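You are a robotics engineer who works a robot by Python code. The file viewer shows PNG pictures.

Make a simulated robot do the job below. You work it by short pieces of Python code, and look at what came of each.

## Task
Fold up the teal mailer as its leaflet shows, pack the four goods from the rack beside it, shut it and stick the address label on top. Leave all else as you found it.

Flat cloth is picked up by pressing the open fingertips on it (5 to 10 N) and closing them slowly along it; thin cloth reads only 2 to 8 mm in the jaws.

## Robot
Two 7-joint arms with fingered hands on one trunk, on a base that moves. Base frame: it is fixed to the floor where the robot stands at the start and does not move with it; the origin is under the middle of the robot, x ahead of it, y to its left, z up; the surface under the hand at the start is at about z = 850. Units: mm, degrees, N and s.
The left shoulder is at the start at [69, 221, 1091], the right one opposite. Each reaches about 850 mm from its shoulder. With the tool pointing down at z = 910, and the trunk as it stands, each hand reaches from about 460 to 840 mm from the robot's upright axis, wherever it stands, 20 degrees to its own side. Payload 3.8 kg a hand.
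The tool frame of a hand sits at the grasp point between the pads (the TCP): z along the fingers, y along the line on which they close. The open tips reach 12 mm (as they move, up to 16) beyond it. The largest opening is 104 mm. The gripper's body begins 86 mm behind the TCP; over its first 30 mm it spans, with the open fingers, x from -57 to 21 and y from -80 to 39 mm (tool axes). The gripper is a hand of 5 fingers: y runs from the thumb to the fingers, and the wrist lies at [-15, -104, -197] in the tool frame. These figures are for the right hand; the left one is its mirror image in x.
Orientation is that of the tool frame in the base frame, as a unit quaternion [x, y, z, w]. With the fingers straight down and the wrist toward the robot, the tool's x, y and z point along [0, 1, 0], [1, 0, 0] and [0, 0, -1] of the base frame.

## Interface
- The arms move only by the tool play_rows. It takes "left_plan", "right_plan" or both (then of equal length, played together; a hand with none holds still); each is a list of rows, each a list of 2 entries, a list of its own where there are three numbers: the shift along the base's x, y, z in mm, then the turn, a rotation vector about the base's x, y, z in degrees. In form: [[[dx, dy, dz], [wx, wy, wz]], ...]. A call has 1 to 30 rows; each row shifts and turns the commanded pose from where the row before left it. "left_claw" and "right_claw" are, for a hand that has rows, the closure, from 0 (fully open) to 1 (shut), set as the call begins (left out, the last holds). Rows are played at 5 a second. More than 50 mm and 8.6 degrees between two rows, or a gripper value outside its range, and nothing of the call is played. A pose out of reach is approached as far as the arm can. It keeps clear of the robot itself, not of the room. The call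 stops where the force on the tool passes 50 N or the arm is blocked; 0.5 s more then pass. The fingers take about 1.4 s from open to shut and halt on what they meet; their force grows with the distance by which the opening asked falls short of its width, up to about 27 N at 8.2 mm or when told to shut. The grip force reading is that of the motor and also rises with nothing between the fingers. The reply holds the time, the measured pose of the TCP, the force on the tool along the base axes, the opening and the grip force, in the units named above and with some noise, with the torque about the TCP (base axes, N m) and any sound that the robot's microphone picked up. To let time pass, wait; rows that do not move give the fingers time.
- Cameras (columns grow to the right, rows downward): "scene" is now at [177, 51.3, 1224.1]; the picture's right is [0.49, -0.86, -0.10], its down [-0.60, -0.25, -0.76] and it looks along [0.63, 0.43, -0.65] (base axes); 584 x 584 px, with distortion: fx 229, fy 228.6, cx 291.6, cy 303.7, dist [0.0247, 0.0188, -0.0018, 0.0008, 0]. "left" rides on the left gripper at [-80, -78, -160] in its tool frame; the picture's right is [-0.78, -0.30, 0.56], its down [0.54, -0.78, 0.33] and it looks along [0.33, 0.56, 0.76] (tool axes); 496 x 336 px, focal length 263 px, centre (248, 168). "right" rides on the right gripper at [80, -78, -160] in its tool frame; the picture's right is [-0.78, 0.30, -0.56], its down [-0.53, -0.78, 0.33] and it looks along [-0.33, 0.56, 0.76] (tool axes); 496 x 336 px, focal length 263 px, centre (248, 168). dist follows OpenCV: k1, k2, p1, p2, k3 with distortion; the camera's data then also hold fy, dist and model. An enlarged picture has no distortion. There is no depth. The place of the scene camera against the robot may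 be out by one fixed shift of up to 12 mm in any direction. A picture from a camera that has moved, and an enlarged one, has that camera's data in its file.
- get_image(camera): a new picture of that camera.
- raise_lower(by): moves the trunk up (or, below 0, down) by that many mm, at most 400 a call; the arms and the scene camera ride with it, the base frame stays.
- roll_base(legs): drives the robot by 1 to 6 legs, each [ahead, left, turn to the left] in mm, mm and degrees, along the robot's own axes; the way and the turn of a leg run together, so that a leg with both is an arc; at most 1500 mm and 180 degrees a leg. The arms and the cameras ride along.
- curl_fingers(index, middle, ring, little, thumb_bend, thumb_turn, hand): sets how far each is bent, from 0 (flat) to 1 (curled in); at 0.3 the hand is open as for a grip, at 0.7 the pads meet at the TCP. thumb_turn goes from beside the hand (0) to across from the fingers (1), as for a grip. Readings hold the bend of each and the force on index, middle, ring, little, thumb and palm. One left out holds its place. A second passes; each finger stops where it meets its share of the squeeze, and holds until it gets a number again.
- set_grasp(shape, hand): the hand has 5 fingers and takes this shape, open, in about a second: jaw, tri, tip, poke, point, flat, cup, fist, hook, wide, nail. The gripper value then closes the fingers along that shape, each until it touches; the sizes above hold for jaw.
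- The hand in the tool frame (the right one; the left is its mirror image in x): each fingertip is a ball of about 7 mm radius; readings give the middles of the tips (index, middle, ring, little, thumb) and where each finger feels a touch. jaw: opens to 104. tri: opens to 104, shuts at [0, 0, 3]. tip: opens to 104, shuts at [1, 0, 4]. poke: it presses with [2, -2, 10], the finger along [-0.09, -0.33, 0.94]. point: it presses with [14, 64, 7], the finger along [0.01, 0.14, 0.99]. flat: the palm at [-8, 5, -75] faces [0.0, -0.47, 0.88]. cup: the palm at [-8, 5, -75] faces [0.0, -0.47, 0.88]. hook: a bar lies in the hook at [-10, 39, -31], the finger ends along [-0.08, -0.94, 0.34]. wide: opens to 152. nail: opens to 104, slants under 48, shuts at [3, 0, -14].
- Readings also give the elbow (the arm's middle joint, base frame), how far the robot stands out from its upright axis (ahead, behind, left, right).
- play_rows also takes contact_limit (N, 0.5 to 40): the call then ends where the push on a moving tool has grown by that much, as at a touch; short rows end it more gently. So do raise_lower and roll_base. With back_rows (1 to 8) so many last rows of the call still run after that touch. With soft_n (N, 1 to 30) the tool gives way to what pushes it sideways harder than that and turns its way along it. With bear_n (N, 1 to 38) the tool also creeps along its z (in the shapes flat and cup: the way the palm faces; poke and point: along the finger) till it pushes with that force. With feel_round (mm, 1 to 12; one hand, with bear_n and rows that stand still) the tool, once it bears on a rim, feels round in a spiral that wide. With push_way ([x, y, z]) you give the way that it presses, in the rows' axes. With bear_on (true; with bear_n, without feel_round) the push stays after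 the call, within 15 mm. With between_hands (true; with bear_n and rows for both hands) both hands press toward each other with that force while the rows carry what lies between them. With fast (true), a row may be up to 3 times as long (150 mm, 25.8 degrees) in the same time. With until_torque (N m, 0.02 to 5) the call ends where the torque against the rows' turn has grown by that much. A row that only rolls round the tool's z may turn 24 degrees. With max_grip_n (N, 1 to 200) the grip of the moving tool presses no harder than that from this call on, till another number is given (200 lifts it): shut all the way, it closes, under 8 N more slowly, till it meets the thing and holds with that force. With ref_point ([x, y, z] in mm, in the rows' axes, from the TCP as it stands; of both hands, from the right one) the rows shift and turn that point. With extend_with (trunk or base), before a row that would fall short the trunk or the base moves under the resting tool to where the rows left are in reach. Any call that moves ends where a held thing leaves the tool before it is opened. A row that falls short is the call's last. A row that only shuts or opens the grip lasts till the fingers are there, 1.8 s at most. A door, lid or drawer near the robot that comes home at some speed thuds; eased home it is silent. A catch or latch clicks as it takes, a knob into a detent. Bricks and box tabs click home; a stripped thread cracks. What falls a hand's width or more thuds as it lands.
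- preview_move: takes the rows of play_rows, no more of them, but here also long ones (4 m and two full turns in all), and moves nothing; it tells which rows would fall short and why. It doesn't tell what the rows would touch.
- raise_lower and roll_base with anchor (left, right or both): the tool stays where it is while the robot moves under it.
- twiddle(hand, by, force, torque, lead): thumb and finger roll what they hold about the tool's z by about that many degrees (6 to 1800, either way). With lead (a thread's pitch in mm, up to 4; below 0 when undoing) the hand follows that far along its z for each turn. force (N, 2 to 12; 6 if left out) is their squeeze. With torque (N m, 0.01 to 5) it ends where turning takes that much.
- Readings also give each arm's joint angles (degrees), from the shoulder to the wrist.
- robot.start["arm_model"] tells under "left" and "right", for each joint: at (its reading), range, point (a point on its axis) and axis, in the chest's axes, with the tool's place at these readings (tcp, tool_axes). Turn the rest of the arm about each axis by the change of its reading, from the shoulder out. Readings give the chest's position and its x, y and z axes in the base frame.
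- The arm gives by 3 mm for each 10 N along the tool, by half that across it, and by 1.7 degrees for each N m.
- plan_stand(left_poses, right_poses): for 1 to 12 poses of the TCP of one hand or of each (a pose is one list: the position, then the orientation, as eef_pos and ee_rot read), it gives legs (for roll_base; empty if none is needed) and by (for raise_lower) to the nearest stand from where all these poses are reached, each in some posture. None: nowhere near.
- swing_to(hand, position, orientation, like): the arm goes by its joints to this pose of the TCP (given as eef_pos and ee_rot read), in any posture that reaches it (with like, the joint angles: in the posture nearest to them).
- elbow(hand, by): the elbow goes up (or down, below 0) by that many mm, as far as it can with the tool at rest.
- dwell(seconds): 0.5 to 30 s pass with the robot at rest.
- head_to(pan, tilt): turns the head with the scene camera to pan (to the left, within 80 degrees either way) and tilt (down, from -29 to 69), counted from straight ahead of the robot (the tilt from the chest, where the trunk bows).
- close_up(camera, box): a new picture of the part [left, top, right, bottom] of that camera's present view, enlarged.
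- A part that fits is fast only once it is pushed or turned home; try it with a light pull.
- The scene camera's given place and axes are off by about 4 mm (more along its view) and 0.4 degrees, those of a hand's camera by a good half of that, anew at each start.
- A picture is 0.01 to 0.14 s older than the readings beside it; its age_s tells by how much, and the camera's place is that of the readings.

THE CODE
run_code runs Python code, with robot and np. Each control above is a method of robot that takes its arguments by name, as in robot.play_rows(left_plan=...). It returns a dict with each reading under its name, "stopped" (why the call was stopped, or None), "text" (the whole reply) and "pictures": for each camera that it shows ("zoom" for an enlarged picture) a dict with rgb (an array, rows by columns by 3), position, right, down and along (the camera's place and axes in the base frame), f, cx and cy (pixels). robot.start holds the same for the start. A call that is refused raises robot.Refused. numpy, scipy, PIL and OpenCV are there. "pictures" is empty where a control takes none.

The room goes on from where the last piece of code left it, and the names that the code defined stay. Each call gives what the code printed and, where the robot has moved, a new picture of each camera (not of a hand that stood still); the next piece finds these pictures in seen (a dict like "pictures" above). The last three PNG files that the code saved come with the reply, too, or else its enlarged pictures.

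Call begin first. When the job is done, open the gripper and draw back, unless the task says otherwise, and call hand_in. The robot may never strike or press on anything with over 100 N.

Request:
begin()

```text
The code runs in /workdir/runs/start0.
time_s: 0.0
left_eef_pos: [356.7, 440.1, 1053.6]
left_ee_rot: [0.707, 0.707, 0.0, 0.0]
left_wrist_force: [-0.3, 0.3, 0.1]
left_moment: [0.02, -0.01, 0.01]
left_grip_width: 103.8
left_gripper_force: 0.1
left_shape: jaw
left_bend: [0.3, 0.3, 0.3, 0.3, 0.3, 0.97]
left_finger forces: [0.0, 0.0, 0.0, 0.0, 0.1, 0.0]
left_fingertips: [[-6.5, 58.7, 3.2], [11.1, 59.0, 3.7], [28.1, 59.3, 0.0], [43.3, 57.5, -18.4], [-0.1, -59.2, 1.6]]
left_joint angles: [10.1, 61.2, 55.4, 125.5, 78.4, -112.8, 11.6]
left_elbow: [78.1, 490.0, 971.1]
right_eef_pos: [562.8, -8.1, 1095.5]
right_ee_rot: [0.707, 0.707, 0.0, 0.0]
right_wrist_force: [0.2, 0.5, 0.6]
right_moment: [0.03, -0.02, -0.01]
right_grip_width: 103.7
right_gripper_force: 0.1
right_shape: jaw
right_bend: [0.3, 0.3, 0.3, 0.3, 0.3, 0.97]
right_finger forces: [0.1, 0.1, 0.0, 0.0, 0.0, 0.1]
right_fingertips: [[5.7, 57.7, 3.2], [-10.5, 59.6, 3.9], [-28.3, 58.8, 0.4], [-43.8, 56.8, -18.8], [0.7, -58.7, 2.2]]
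right_joint angles: [110.6, 20.2, -67.0, 90.1, -116.9, 101.2, -118.2]
right_elbow: [345.0, -295.3, 1146.2]
trunk travel left (down, up): [-175.0, 281.0]
robot x, y, heading: [-1.7, -3.0, -0.2]
stands out: [639.0, 316.0, 554.0, 370.0]
chest position: [29.8, -0.0, 1099.0]
chest axes: [[0.9785, 0.0, -0.2062], [0.0, 1.0, -0.0001], [0.2062, 0.0001, 0.9785]]
head pan, tilt: [30.2, 30.2]
at 0 s; pictures: scene, right, left
```

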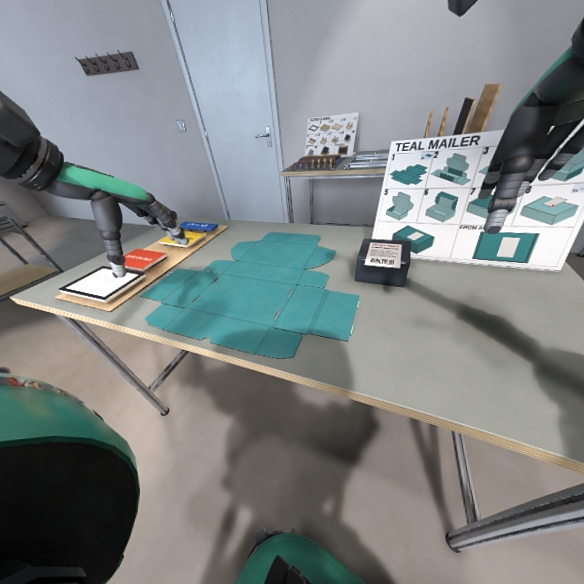

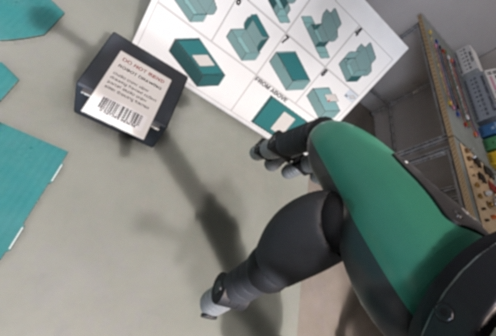

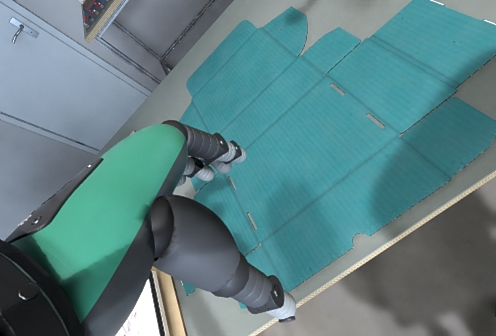

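```python
import json
print(robot.start.keys())
print(robot.start['arm_model'])
for k,v in robot.start['pictures'].items():
    print(k, {a:b for a,b in v.items() if a!='rgb'})
r=robot.close_up(camera='scene', box=[370,120,584,290])
r=robot.close_up(camera='scene', box=[120,200,380,380])
r=robot.close_up(camera='right', box=[130,0,420,150])
print(r['text'])
```

```text
dict_keys(['stopped', 'text', 'time_s', 'left_eef_pos', 'left_ee_rot', 'left_wrist_force', 'left_moment', 'left_grip_width', 'left_gripper_force', 'left_shape', 'left_bend', 'left_finger forces', 'left_fingertips', 'left_joint angles', 'left_elbow', 'right_eef_pos', 'right_ee_rot', 'right_wrist_force', 'right_moment', 'right_grip_width', 'right_gripper_force', 'right_shape', 'right_bend', 'right_finger forces', 'right_fingertips', 'right_joint angles', 'right_elbow', 'trunk travel left (down, up)', 'robot x, y, heading', 'stands out', 'chest position', 'chest axes', 'head pan, tilt', 'pictures', 'arm_model'])
{'left': {'at': [10.14, 61.17, 55.41, 125.49, 78.43, -112.77, 11.62], 'range': [[-66.0, 170.0], [-23.0, 147.0], [-147.0, 147.0], [2.0, 144.0], [-164.0, 164.0], [-115.0, 115.0], [-172.0, 172.0]], 'point': [[39.7, 152.0, 0.2], [39.7, 221.0, 0.2], [47.1, 297.7, -41.3], [77.3, 488.6, -114.4], [118.4, 497.0, -13.8], [185.8, 455.6, 194.8], [227.2, 455.6, 158.6]], 'axis': [[0.0, -1.0, -0.0001], [0.9843, 0.0, 0.1764], [-0.085, -0.8761, 0.4745], [0.898, -0.2737, -0.3444], [-0.3021, 0.1856, -0.9351], [-0.1332, -0.9795, -0.1514], [-0.7535, 0.0009, 0.6575]], 'slides': [False, False, False, False, False, False, False], 'tcp': [328.6, 440.4, 23.3], 'tool_axes': [[0.0008, 1.0, -0.0004], [0.9785, -0.0007, 0.206], [0.206, -0.0005, -0.9785]]}, 'right': {'at': [110.61, 20.25, -67.03, 90.08, -116.92, 101.15, -118.23], 'range':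 [[-66.0, 170.0], [-23.0, 147.0], [-147.0, 147.0], [2.0, 144.0], [-164.0, 164.0], [-115.0, 115.0], [-172.0, 172.0]], 'point': [[39.7, -152.2, 0.2], [39.7, -221.2, 0.2], [116.6, -251.5, 29.1], [300.9, -296.7, 110.8], [343.6, -216.2, 170.7], [379.1, -23.5, 277.1], [420.6, -23.5, 240.9]], 'axis': [[0.0, -1.0, -0.0001], [0.3523, 0.0001, -0.9359], [0.8781, -0.3461, 0.3305], [-0.4507, -0.3662, 0.8141], [0.1594, 0.8643, 0.477], [-0.5791, 0.4732, -0.6638], [0.7536, 0.0001, -0.6574]], 'slides': [False, False, False, False, False, False, False], 'tcp': [522.0, -8.4, 105.6], 'tool_axes': [[0.0001, 1.0, 0.0002], [0.9785, -0.0001, 0.2062], [0.2062, 0.0002, -0.9785]]}}
scene {'position': array([ 177. ,   51.3, 1224.1]), 'right': array([ 0.4915, -0.8647, -0.1035]), 'down': array([-0.6039, -0.2528, -0.7559]), 'along': array([ 0.6275,  0.434 , -0.6464]), 'f': 229.0, 'cx': 291.6, 'cy': 303.7, 'fy': 228.6, 'dist': array([ 0.0247,  0.0188, -0.0018,  0.0008,  0.    ]), 'model': 'radial', 'age_s': 0.024}
right {'position': array([ 484.9,   74.5, 1254.6]), 'right': array([ 0.2954, -0.7767,  0.5562]), 'down': array([-0.7765, -0.5344, -0.334 ]), 'along': array([ 0.5567, -0.3333, -0.7609]), 'f': 262.8, 'cx': 248.0, 'cy': 168.0, 'age_s': 0.04}
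left {'position': array([ 278.1,  361.2, 1213.5]), 'right': array([-0.2975, -0.7764, -0.5556]), 'down': array([-0.7773,  0.5348, -0.3313]), 'along': array([ 0.5543,  0.3333, -0.7626]), 'f': 262.8, 'cx': 248.0, 'cy': 168.0, 'age_s': 0.035}
1.71 times; it has an f, cx and cy of its own
at 0 s; pictures: 002_zoom.png, 003_zoom.png, 004_zoom.png
```

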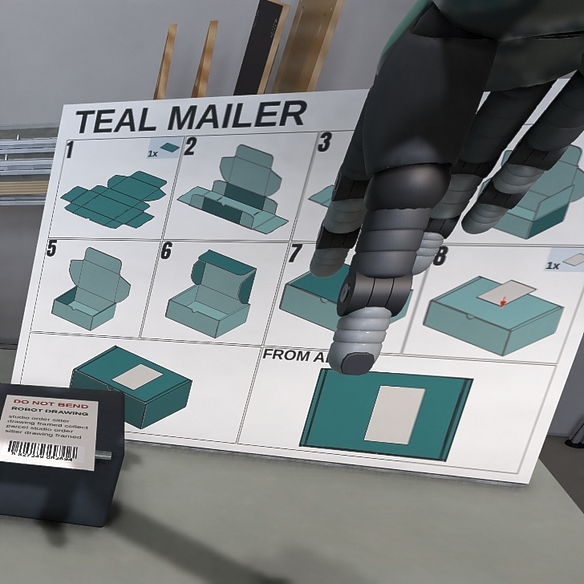

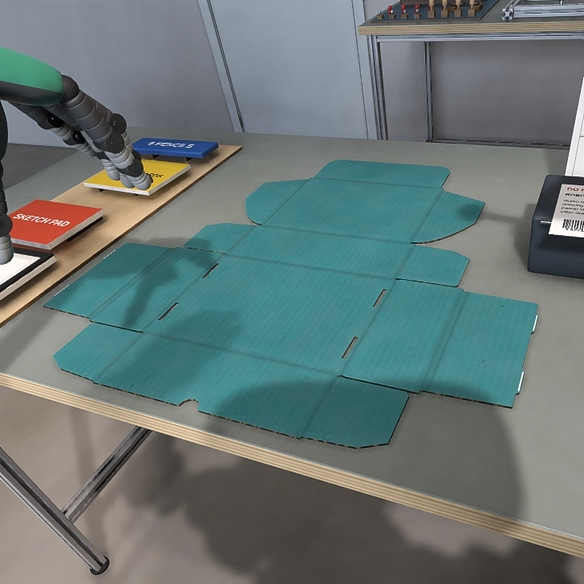

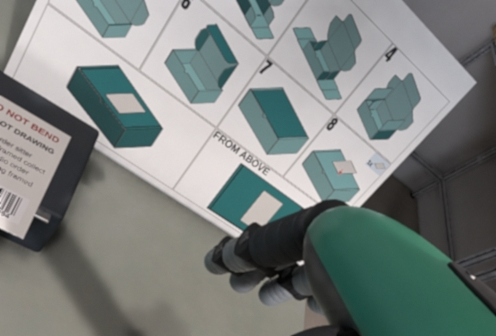

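```python
import numpy as np, cv2
from PIL import Image, ImageDraw
from scipy.spatial.transform import Rotation as Rot
np.set_printoptions(precision=1, suppress=True, linewidth=160)
S={'last':robot.start}
def upd(r):
    if 'left_eef_pos' in r: S['last']=r
    return r
def pose(h):
    r=S['last']; return np.array(r[h+'_eef_pos'],float), Rot.from_quat(r[h+'_ee_rot'])
def ray(pic,u,v):
    fx=pic['f']; fy=pic.get('fy',fx)
    if 'dist' in pic and pic['dist'] is not None and np.any(pic['dist']):
        K=np.array([[fx,0,pic['cx']],[0,fy,pic['cy']],[0,0,1]])
        x,y=cv2.undistortPoints(np.array([[[u,v]]],float),K,np.array(pic['dist'],float))[0,0]
    else:
        x=(u-pic['cx'])/fx; y=(v-pic['cy'])/fy
    d=np.array(pic['along'])+x*np.array(pic['right'])+y*np.array(pic['down'])
    return np.array(pic['position'],float), d/np.linalg.norm(d)
def bp(pic,u,v,z=850):
    o,d=ray(pic,u,v); return o+d*(z-o[2])/d[2]
def proj(pic,P):
    P=np.atleast_2d(np.array(P,float))-np.array(pic['position'])
    X=np.stack([P@np.array(pic['right']),P@np.array(pic['down']),P@np.array(pic['along'])],1)
    fx=pic['f']; fy=pic.get('fy',fx)
    x=X[:,0]/X[:,2]; y=X[:,1]/X[:,2]
    if 'dist' in pic and pic['dist'] is not None and np.any(pic['dist']):
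        k1,k2,p1,p2,k3=pic['dist']; r2=x*x+y*y
        g=1+k1*r2+k2*r2**2+k3*r2**3
        x,y=x*g+2*p1*x*y+p2*(r2+2*x*x), y*g+p1*(r2+2*y*y)+2*p2*x*y
    return np.stack([fx*x+pic['cx'],fy*y+pic['cy']],1)
def tri(obs):
    A=np.zeros((3,3));b=np.zeros(3)
    for pic,u,v in obs:
        o,d=ray(pic,u,v); M=np.eye(3)-np.outer(d,d); A+=M; b+=M@o
    P=np.linalg.solve(A,b)
    res=[np.linalg.norm(np.cross(P-ray(*o)[0],ray(*o)[1])) for o in obs]
    return P,np.round(res,1)
def brief(r,hs=('left','right')):
    print('t',r.get('time_s'),'stopped:',r.get('stopped'))
    for h in hs:
        print(' ',h,'pos',r[h+'_eef_pos'],'rot',r[h+'_ee_rot'],'F',r[h+'_wrist_force'],'w',r[h+'_grip_width'],'gf',r[h+'_gripper_force'],'ff',r[h+'_finger forces'])
r=upd(robot.play_rows(right_plan=[[[-10,-30,0],[0,0,0]]]*9))
print(r['text'])
r=upd(robot.head_to(pan=0,tilt=25))
z1=robot.close_up(camera='scene', box=[220,100,460,340])
```

```text
time_s: 2.3
left_eef_pos: [356.5, 439.8, 1053.6]
left_ee_rot: [0.707, 0.707, -0.001, 0.001]
left_wrist_force: [0.6, -0.2, 0.7]
left_moment: [0.01, -0.04, -0.02]
left_grip_width: 103.8
left_gripper_force: 0.0
left_shape: jaw
left_bend: [0.3, 0.3, 0.3, 0.3, 0.3, 0.97]
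left_finger forces: [0.0, 0.0, 0.0, 0.0, 0.0, 0.0]
left_fingertips: [[-6.5, 58.7, 3.2], [11.1, 59.0, 3.7], [28.1, 59.3, 0.0], [43.3, 57.5, -18.4], [-0.1, -59.2, 1.6]]
left_joint angles: [10.1, 61.1, 55.4, 125.5, 78.4, -112.7, 11.6]
left_elbow: [78.1, 490.0, 971.1]
right_eef_pos: [472.3, -277.9, 1094.3]
right_ee_rot: [0.706, 0.708, 0.001, 0.0]
right_wrist_force: [-1.1, 0.3, -0.1]
right_moment: [-0.01, -0.02, -0.02]
right_grip_width: 103.5
right_gripper_force: 0.0
right_shape: jaw
right_bend: [0.3, 0.3, 0.3, 0.3, 0.3, 0.97]
right_finger forces: [0.0, 0.0, 0.0, 0.0, 0.0, 0.1]
right_fingertips: [[5.7, 57.7, 3.2], [-10.5, 59.6, 3.9], [-28.3, 58.8, 0.4], [-43.8, 56.8, -18.8], [0.7, -58.7, 2.2]]
right_joint angles: [100.5, 72.2, -51.1, 118.9, -98.7, 96.8, -137.6]
right_elbow: [182.8, -490.3, 1107.1]
right joints allow a turn about the tool's z of: [120.0, -30.0]
trunk travel left (down, up): [-175.0, 281.0]
robot x, y, heading: [-1.7, -3.0, -0.2]
stands out: [548.0, 316.0, 554.0, 567.0]
chest position: [29.4, -0.4, 1099.1]
chest axes: [[0.9786, 0.0002, -0.2058], [-0.0001, 1.0, 0.0003], [0.2058, -0.0003, 0.9786]]
head pan, tilt: [30.2, 30.2]
at 4 s; pictures: scene, right, 007_zoom.png
```

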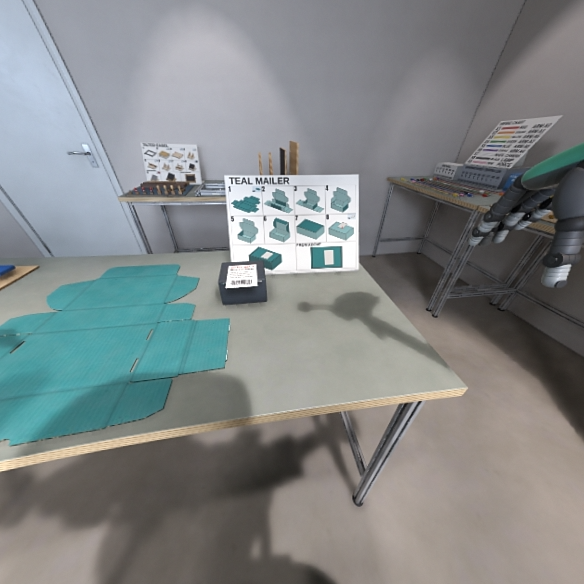

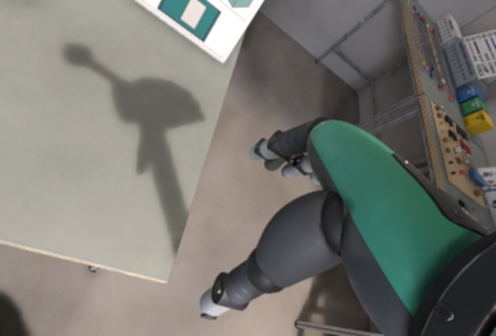

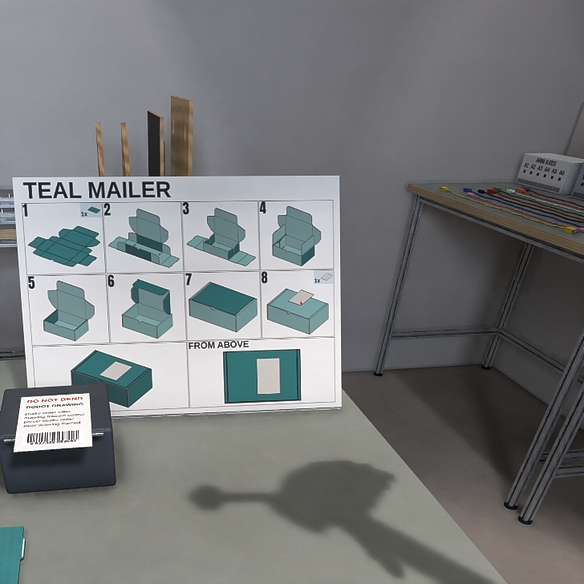

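```python
def zoom(cam,box,name=None,scale=1):
    r=robot.close_up(camera=cam,box=[int(round(b)) for b in box])
    p=r['pictures']['zoom']
    if name:
        im=Image.fromarray(p['rgb'])
        if scale!=1: im=im.resize((int(im.width*scale),int(im.height*scale)),Image.LANCZOS)
        im.save(name)
    return p
a=zoom('scene',[226,180,296,250],'a.png',1.6)
b=zoom('scene',[290,180,360,250],'b.png',1.6)
c=zoom('scene',[226,220,360,310],'c.png',1.6)
```

```text
at 4 s; pictures: a.png, b.png, c.png
```

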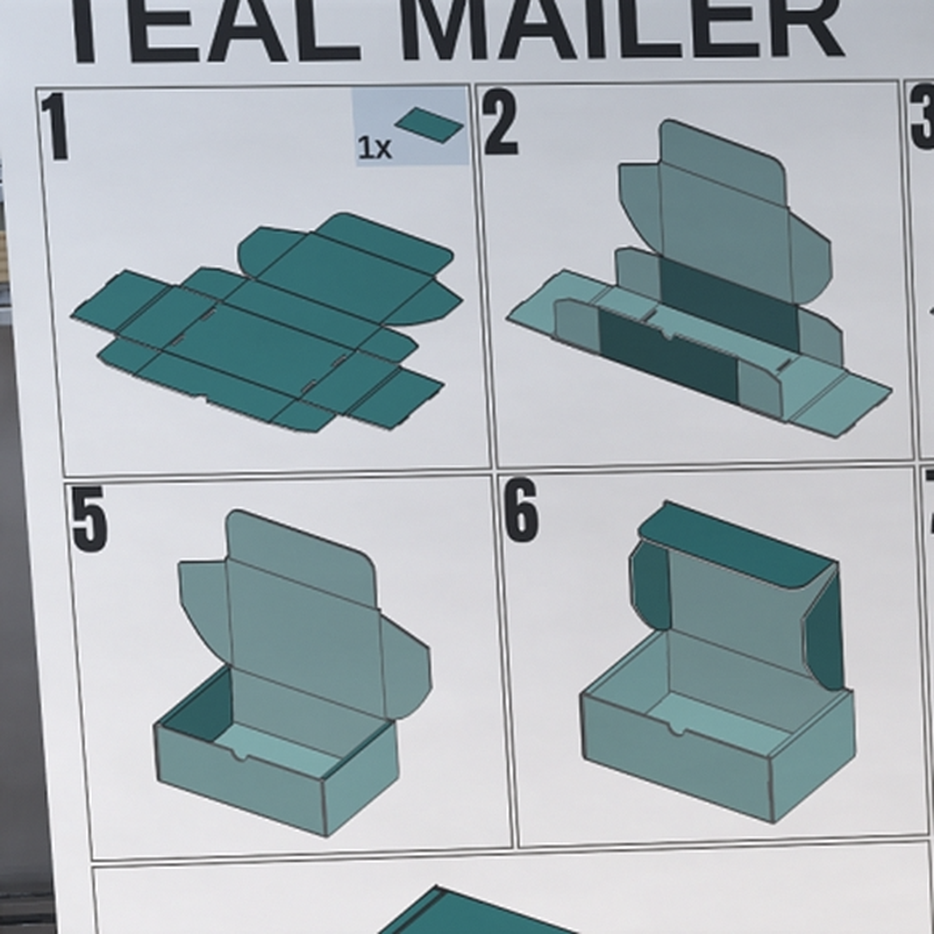

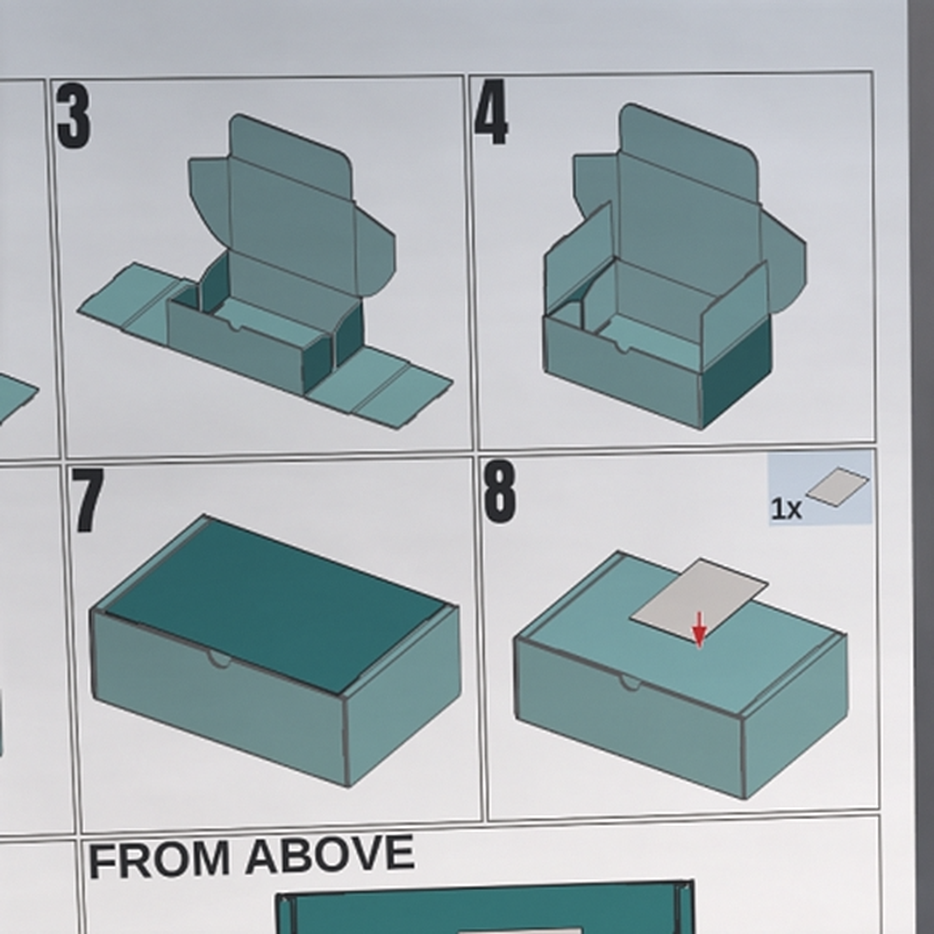

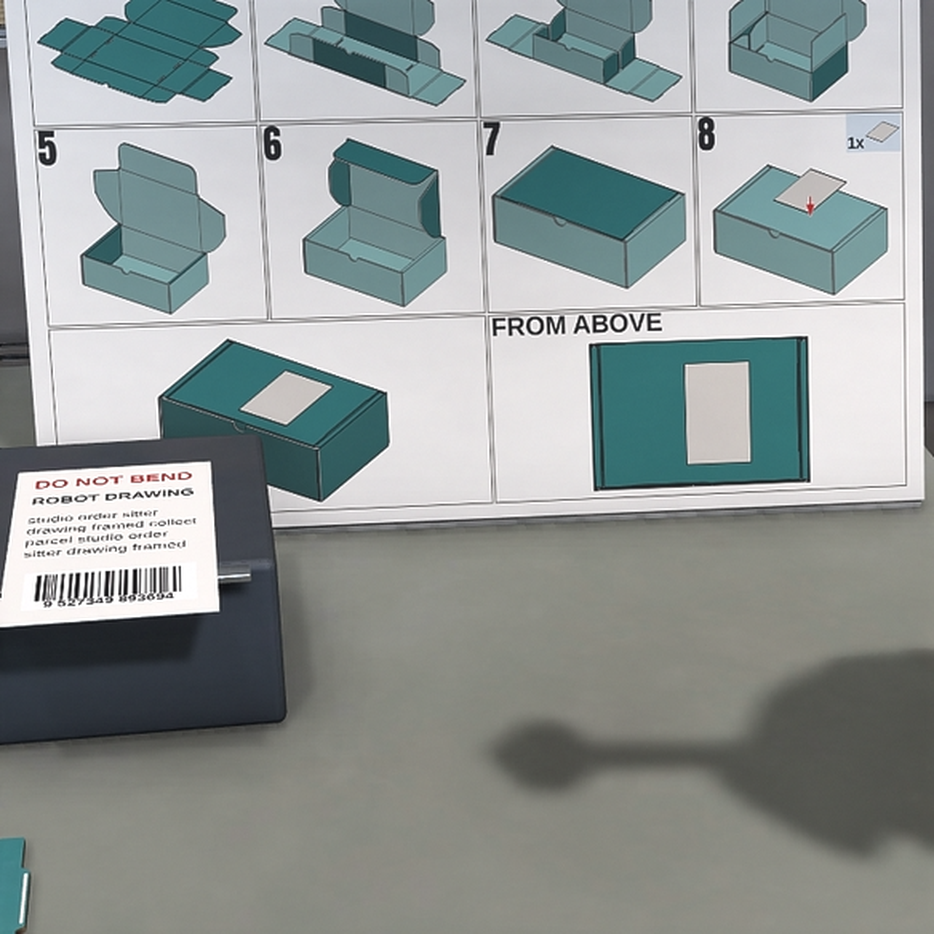

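```python
a=zoom('scene',[305,238,350,283],'c.png',1.6)
r=upd(robot.head_to(pan=45,tilt=35))
sc=robot.get_image(camera='scene')['pictures']['scene']
print({a:b for a,b in sc.items() if a!='rgb'})
def ortho(pic,x0,x1,y0,y1,z=850,s=1.5,grid=50,name=None):
    # image: up=+x, left=+y
    W=int((y1-y0)*s);H=int((x1-x0)*s)
    yy=y1-(np.arange(W)+.5)/s; xx=x1-(np.arange(H)+.5)/s
    Y,X=np.meshgrid(yy,xx)
    P=np.stack([X.ravel(),Y.ravel(),np.full(X.size,z)],1)
    uv=proj(pic,P).astype(np.float32).reshape(H,W,2)
    out=cv2.remap(pic['rgb'],uv[...,0],uv[...,1],cv2.INTER_CUBIC)
    im=Image.fromarray(out); d=ImageDraw.Draw(im,'RGBA')
    if grid:
        for x in np.arange(np.ceil(x0/grid)*grid,x1,grid):
            d.line([(0,(x1-x)*s),(W,(x1-x)*s)],fill=(255,255,0,70)); d.text((2,(x1-x)*s),str(int(x)),fill=(255,255,0))
        for y in np.arange(np.ceil(y0/grid)*grid,y1,grid):
            d.line([((y1-y)*s,0),((y1-y)*s,H)],fill=(255,255,0,70)); d.text(((y1-y)*s+2,2),str(int(y)),fill=(255,255,0))
    if name: im.save(name)
    return im
ortho(sc,250,900,-100,900,s=1.1,name='a.png')
```

```text
{'position': array([ 157.4,   69.9, 1219.5]), 'right': array([ 0.7, -0.7, -0.1]), 'down': array([-0.6, -0.4, -0.7]), 'along': array([ 0.4,  0.6, -0.7]), 'f': 229.0, 'cx': 291.6, 'cy': 303.7, 'fy': 228.6, 'dist': array([ 0.,  0., -0.,  0.,  0.]), 'model': 'radial', 'age_s': 0.051}
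at 5 s; pictures: scene, c.png, a.png
```

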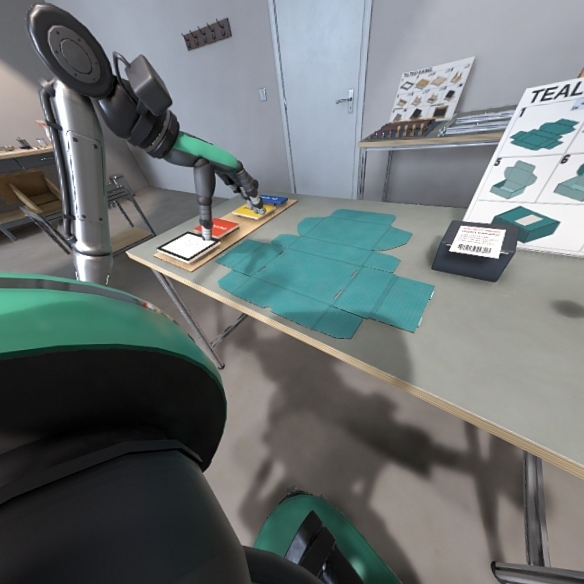

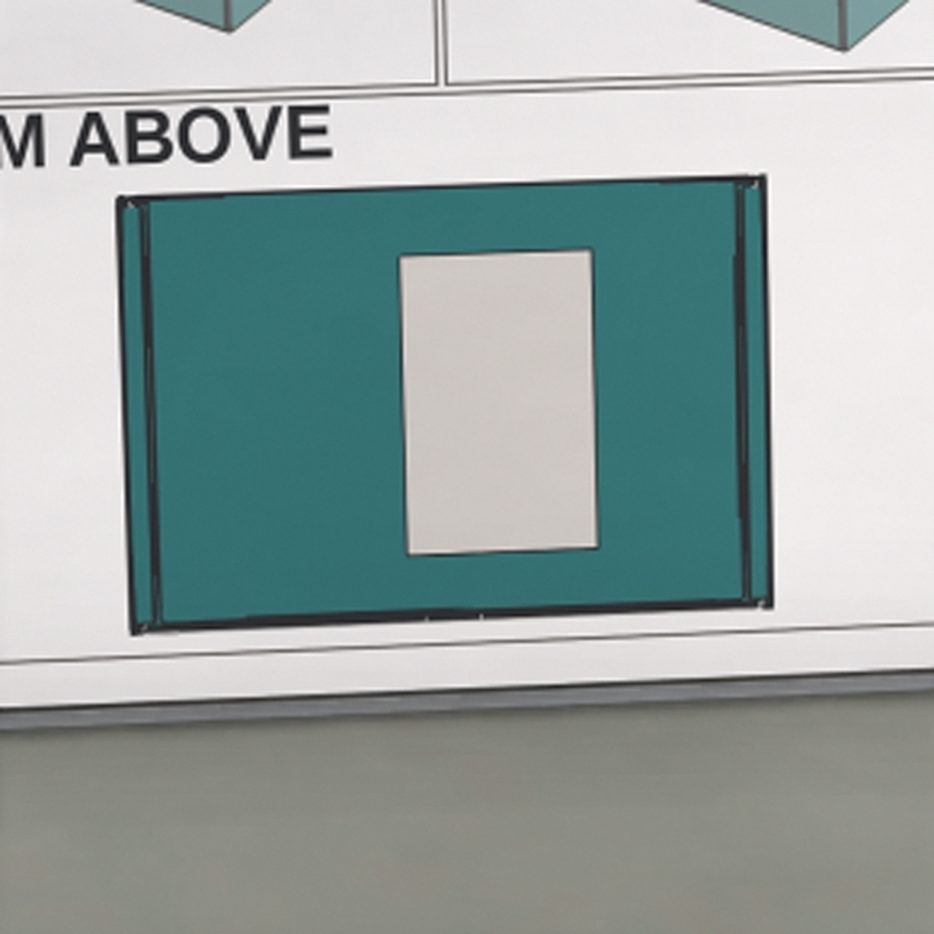

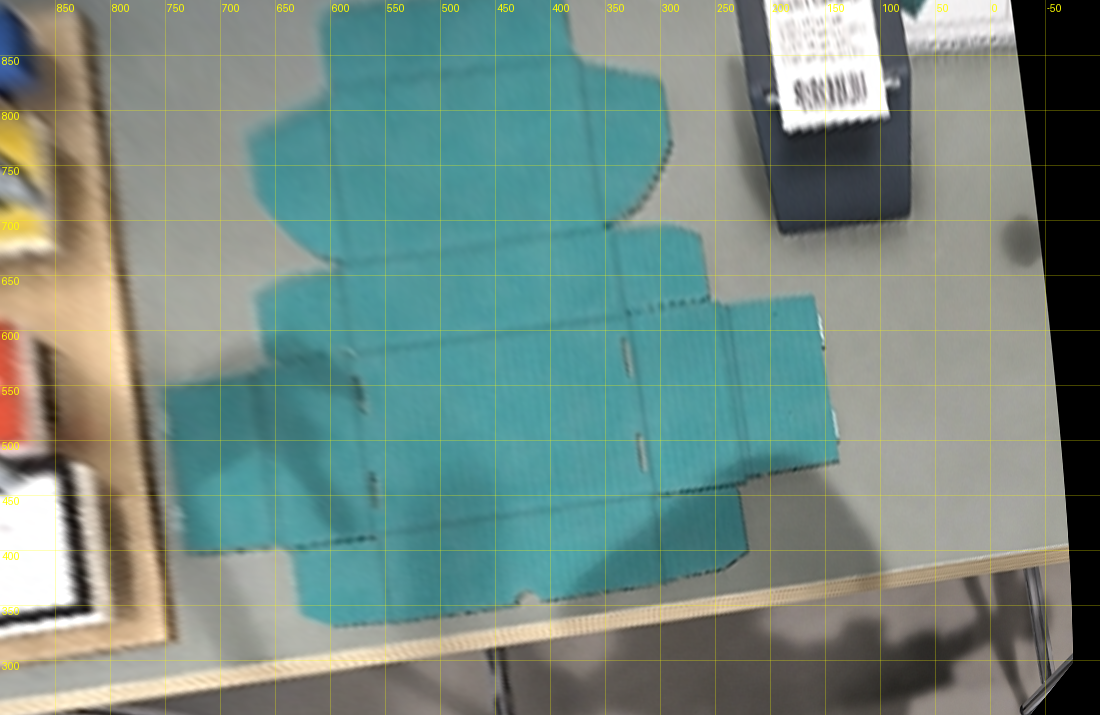

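```python
sc0=sc
r=upd(robot.roll_base(legs=[[-80,370,0],[0,0,8]]))
print(r['text'])
r=upd(robot.head_to(pan=0,tilt=35))
sc=robot.get_image(camera='scene')['pictures']['scene']
ortho(sc,250,1000,-100,1050,s=1.0,name='a.png')
```

```text
time_s: 8.7
left_eef_pos: [210.7, 854.1, 1053.6]
left_ee_rot: [0.655, 0.756, 0.0, 0.001]
left_wrist_force: [-0.3, -0.1, -1.0]
left_moment: [-0.01, 0.0, -0.02]
left_grip_width: 103.8
left_gripper_force: 0.1
left_shape: jaw
left_bend: [0.3, 0.3, 0.3, 0.3, 0.3, 0.97]
left_finger forces: [0.1, 0.0, 0.1, 0.1, 0.0, 0.1]
left_fingertips: [[-6.5, 58.7, 3.2], [11.1, 59.0, 3.7], [28.1, 59.3, 0.0], [43.3, 57.5, -18.4], [-0.1, -59.2, 1.6]]
left_joint angles: [10.2, 61.1, 55.4, 125.5, 78.4, -112.8, 11.6]
left_elbow: [-69.3, 864.8, 969.7]
right_eef_pos: [428.4, 159.1, 1093.6]
right_ee_rot: [0.656, 0.755, 0.0, 0.0]
right_wrist_force: [0.0, 0.1, 0.8]
right_moment: [0.0, 0.01, -0.03]
right_grip_width: 103.5
right_gripper_force: 0.2
right_shape: jaw
right_bend: [0.3, 0.3, 0.3, 0.3, 0.3, 0.97]
right_finger forces: [0.1, 0.1, 0.0, 0.0, 0.1, 0.0]
right_fingertips: [[5.7, 57.7, 3.2], [-10.5, 59.6, 3.9], [-28.3, 58.8, 0.4], [-43.8, 56.8, -18.8], [0.7, -58.7, 2.2]]
right_joint angles: [100.6, 72.1, -51.2, 118.9, -98.8, 97.0, -137.6]
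right_elbow: [168.8, -88.1, 1108.3]
trunk travel left (down, up): [-175.0, 281.0]
robot x, y, heading: [-82.0, 370.0, 8.1]
stands out: [549.0, 344.0, 553.0, 567.0]
chest position: [-49.7, 371.0, 1098.2]
chest axes: [[0.9686, 0.1388, -0.2062], [-0.1416, 0.9899, 0.0011], [0.2042, 0.0281, 0.9785]]
head pan, tilt: [45.0, 35.1]
at 10 s; pictures: scene, right, left, a.png
```

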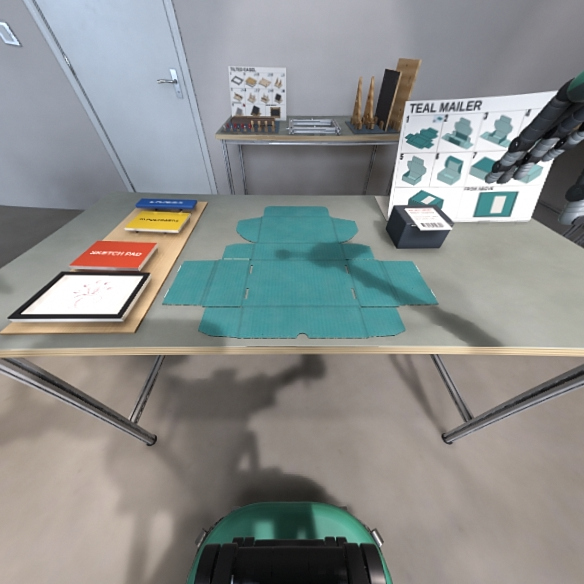

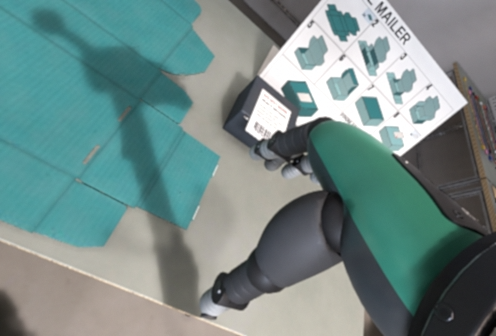

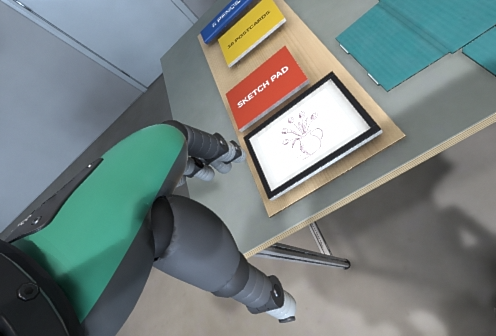

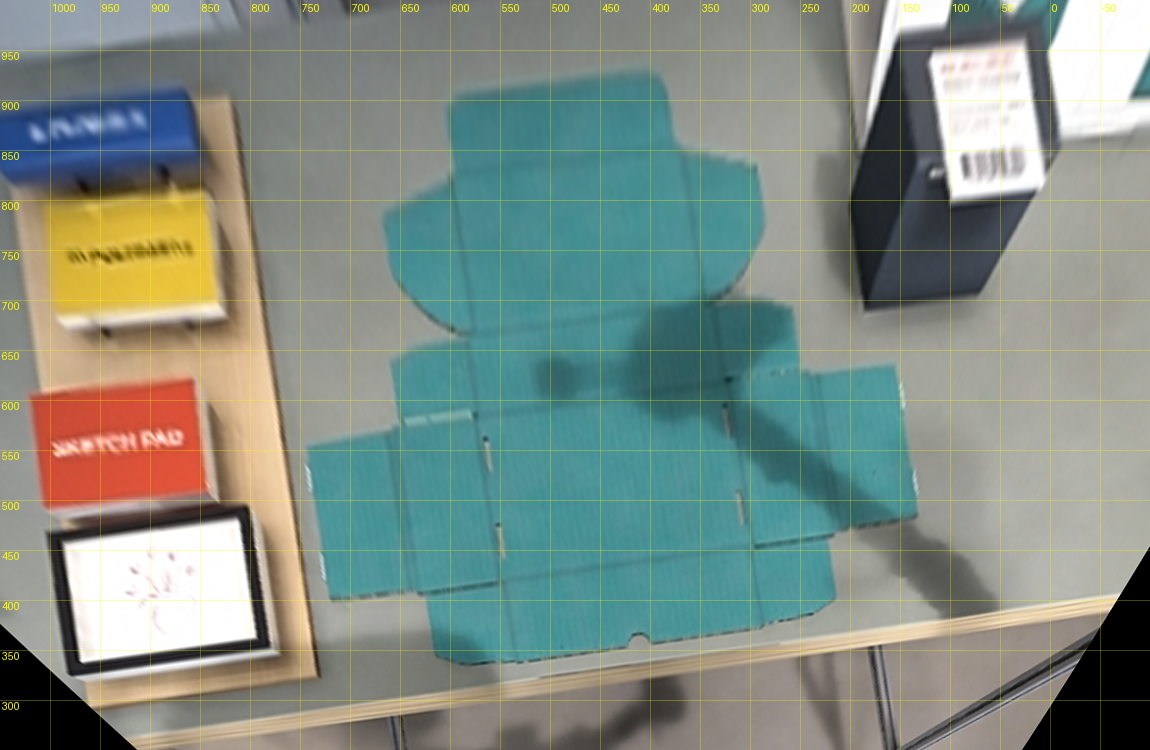

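```python
a=zoom('scene',[150,200,310,360],'a.png',1.7)
b=zoom('scene',[295,195,455,355],'b.png',1.7)
c=zoom('scene',[0,170,210,380],'c.png',1.7)
```

```text
at 10 s; pictures: a.png, b.png, c.png
```

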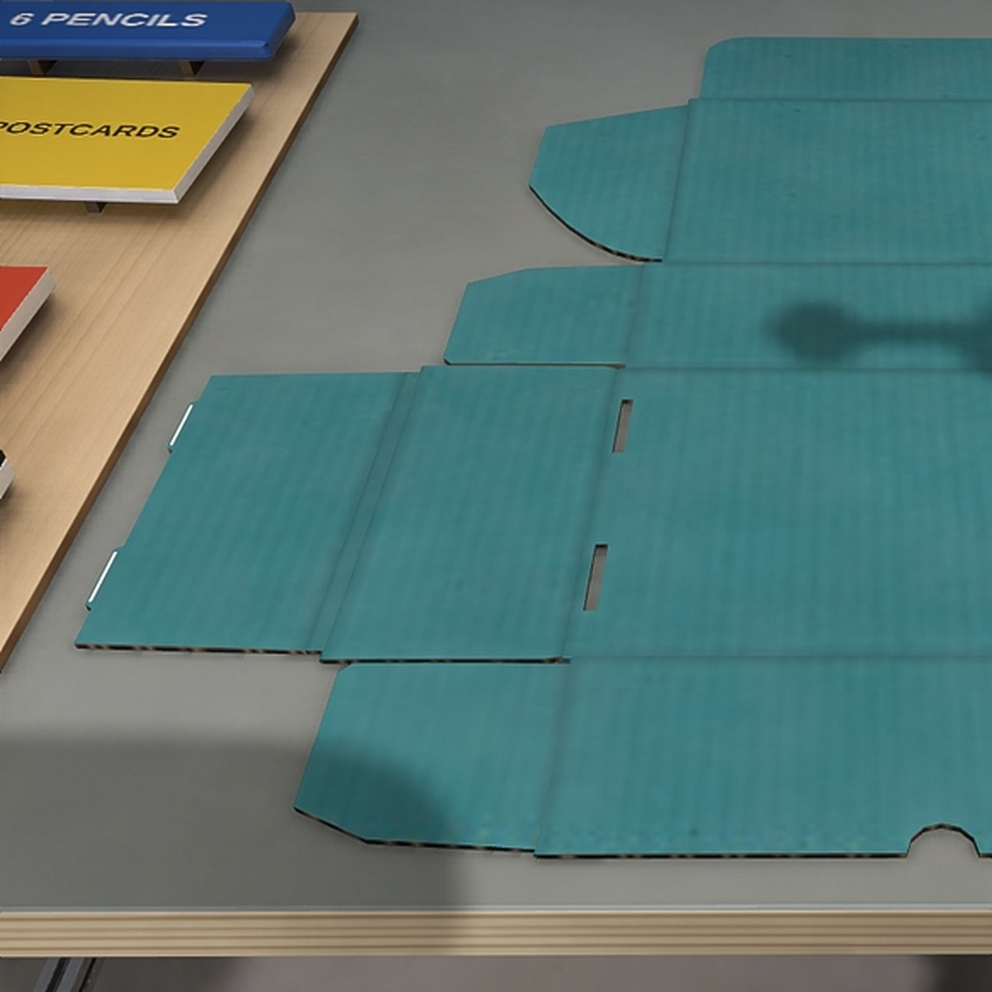

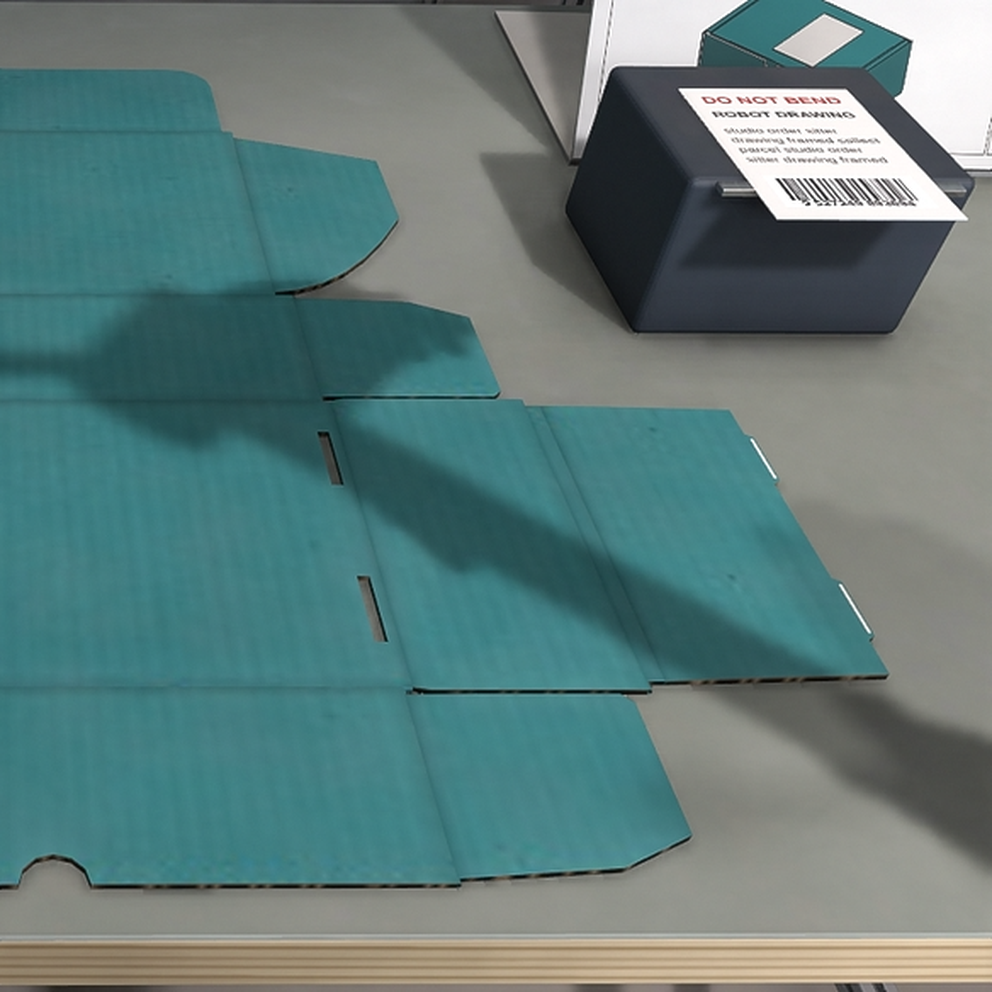

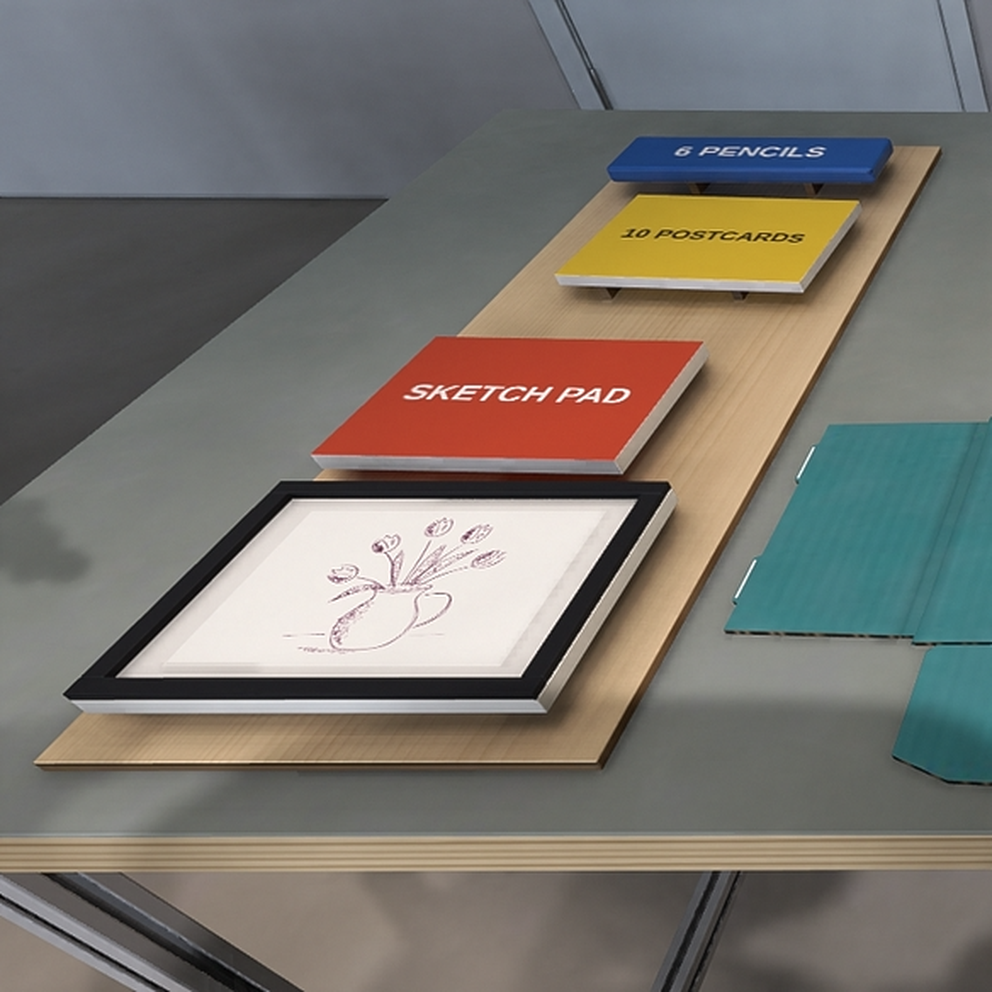

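```python
ptsA={'FL_base':(568,657),'BL_base':(624,368),'sideL_front_out':(322,657),'sideL_back_out':(422,366),'innerL_front_tip':(76,645),'innerL_back_tip':(212,376),
'front_L':(536,853),'earFL_1':(295,806),'earFL_2':(366,840),'earFL_3':(345,664),'backtop_L':(642,263),'earBL_1':(445,360),'earBL_2':(468,283),'earBL_3':(527,268),
'lid_L0':(662,260),'lid_L1':(690,99),'flapL_1':(546,127),'flapL_2':(529,186),'tuck_L':(745,38),'table_L':(0,907),'table_L2':(992,907),'slotL1a':(627,401),'slotL1b':(618,451),'slotL2a':(602,546),'slotL2b':(591,610),
'rack1':(358,13),'rack2':(0,655)}
ptsB={'FR_base':(410,688),'BR_base':(328,400),'sideR_front_out':(651,689),'sideR_back_out':(522,400),'innerR_front_tip':(887,675),'innerR_back_tip':(731,410),
'front_R':(460,883),'earFR_1':(691,834),'earFR_2':(628,864),'earFR_3':(634,694),'backtop_R':(297,295),'earBR_1':(499,393),'earBR_2':(470,318),'earBR_3':(411,302),
'lid_R0':(276,293),'lid_R1':(232,132),'flapR_1':(376,162),'flapR_2':(398,219),'tuck_R':(180,70),'table_R':(992,937),'disp_1':(635,333),'disp_2':(893,333),'disp_3':(566,212)}
P={}
for k,(u,v) in ptsA.items(): P[k]=bp(a,u/1.7,v/1.7,850 if k[:4] in('tabl','disp') else 853)
for k,(u,v) in ptsB.items(): P[k]=bp(b,u/1.7,v/1.7,850 if k[:4] in('tabl','disp') else 853)
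d=P['table_L']-P['table_R']; print(np.degrees(np.arctan2(-d[0],d[1])))
d=P['innerL_front_tip']-P['innerR_front_tip']; TH=np.arctan2(-d[0],d[1]); print(np.degrees(TH))
O=(P['FL_base']+P['FR_base']+P['BL_base']+P['BR_base'])/4; O[2]=850; print(O)
RW=Rot.from_rotvec([0,0,TH])
def toW(p): return RW.inv().apply(np.array(p,float)-O)
def toB(p): return RW.apply(np.array(p,float))+O
for k in P: print(k,toW(P[k]))
print('robot',toW([-82,370,0]))
```

```text
8.100657235236897
8.115660551157776
[514.3 433.6 850. ]
FL_base [-82.1 124.7   3. ]
BL_base [ 82.6 125.1   3. ]
sideL_front_out [-82.  208.8   3. ]
sideL_back_out [ 84.1 210.4   3. ]
innerL_front_tip [-76.3 295.1   3. ]
innerL_back_tip [ 77.2 296.7   3. ]
front_L [-162.7  122.6    3. ]
earFL_1 [-145.   200.7    3. ]
earFL_2 [-157.9  175.4    3. ]
earFL_3 [-85.3 200.1   3. ]
backtop_L [162.9 126.4   3. ]
earBL_1 [ 88.3 201.6   3. ]
earBL_2 [146.6 203.1   3. ]
earBL_3 [158.8 178.5   3. ]
lid_L0 [165.4 117.5   3. ]
lid_L1 [322.6 118.4   3. ]
flapL_1 [291.7 190.6   3. ]
flapL_2 [231.9 189.6   3. ]
tuck_L [396.4  93.4   3. ]
table_L [-179.7  279.5    0. ]
table_L2 [-180.  -15.    0.]
slotL1a [ 60.1 121.2   3. ]
slotL1b [ 28. 121.   3.]
slotL2a [-26.7 120.2   3. ]
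slotL2b [-59.6 119.8   3. ]
rack1 [429.7 322.5   3. ]
rack2 [-81.  319.3   3. ]
FR_base [ -82.3 -125.4    3. ]
BR_base [  81.8 -124.4    3. ]
sideR_front_out [ -82.8 -207.8    3. ]
sideR_back_out [  81.7 -206.     3. ]
innerR_front_tip [ -76.3 -291.3    3. ]
innerR_back_tip [  74.7 -291.4    3. ]
front_R [-162.5 -124.3    3. ]
earFR_1 [-144.2 -200.7    3. ]
earFR_2 [-155.5 -177.5    3. ]
earFR_3 [ -85.1 -201.2    3. ]
backtop_R [ 162.  -123.3    3. ]
earBR_1 [  86.6 -197.5    3. ]
earBR_2 [ 143.1 -198.4    3. ]
earBR_3 [ 156.2 -174.5    3. ]
lid_R0 [ 163.7 -113.9    3. ]
lid_R1 [ 320.3 -112.3    3. ]
flapR_1 [ 287.3 -183.1    3. ]
flapR_2 [ 229.8 -183.1    3. ]
tuck_R [395.1 -91.5   3. ]
table_R [-179.9 -279.2    0. ]
disp_1 [ 135.7 -271.3    0. ]
disp_2 [ 135.6 -386.9    0. ]
disp_3 [ 241.8 -269.9    0. ]
robot [-599.3   21.3 -850. ]
at 10 s; pictures: none, as the robot has not moved
```

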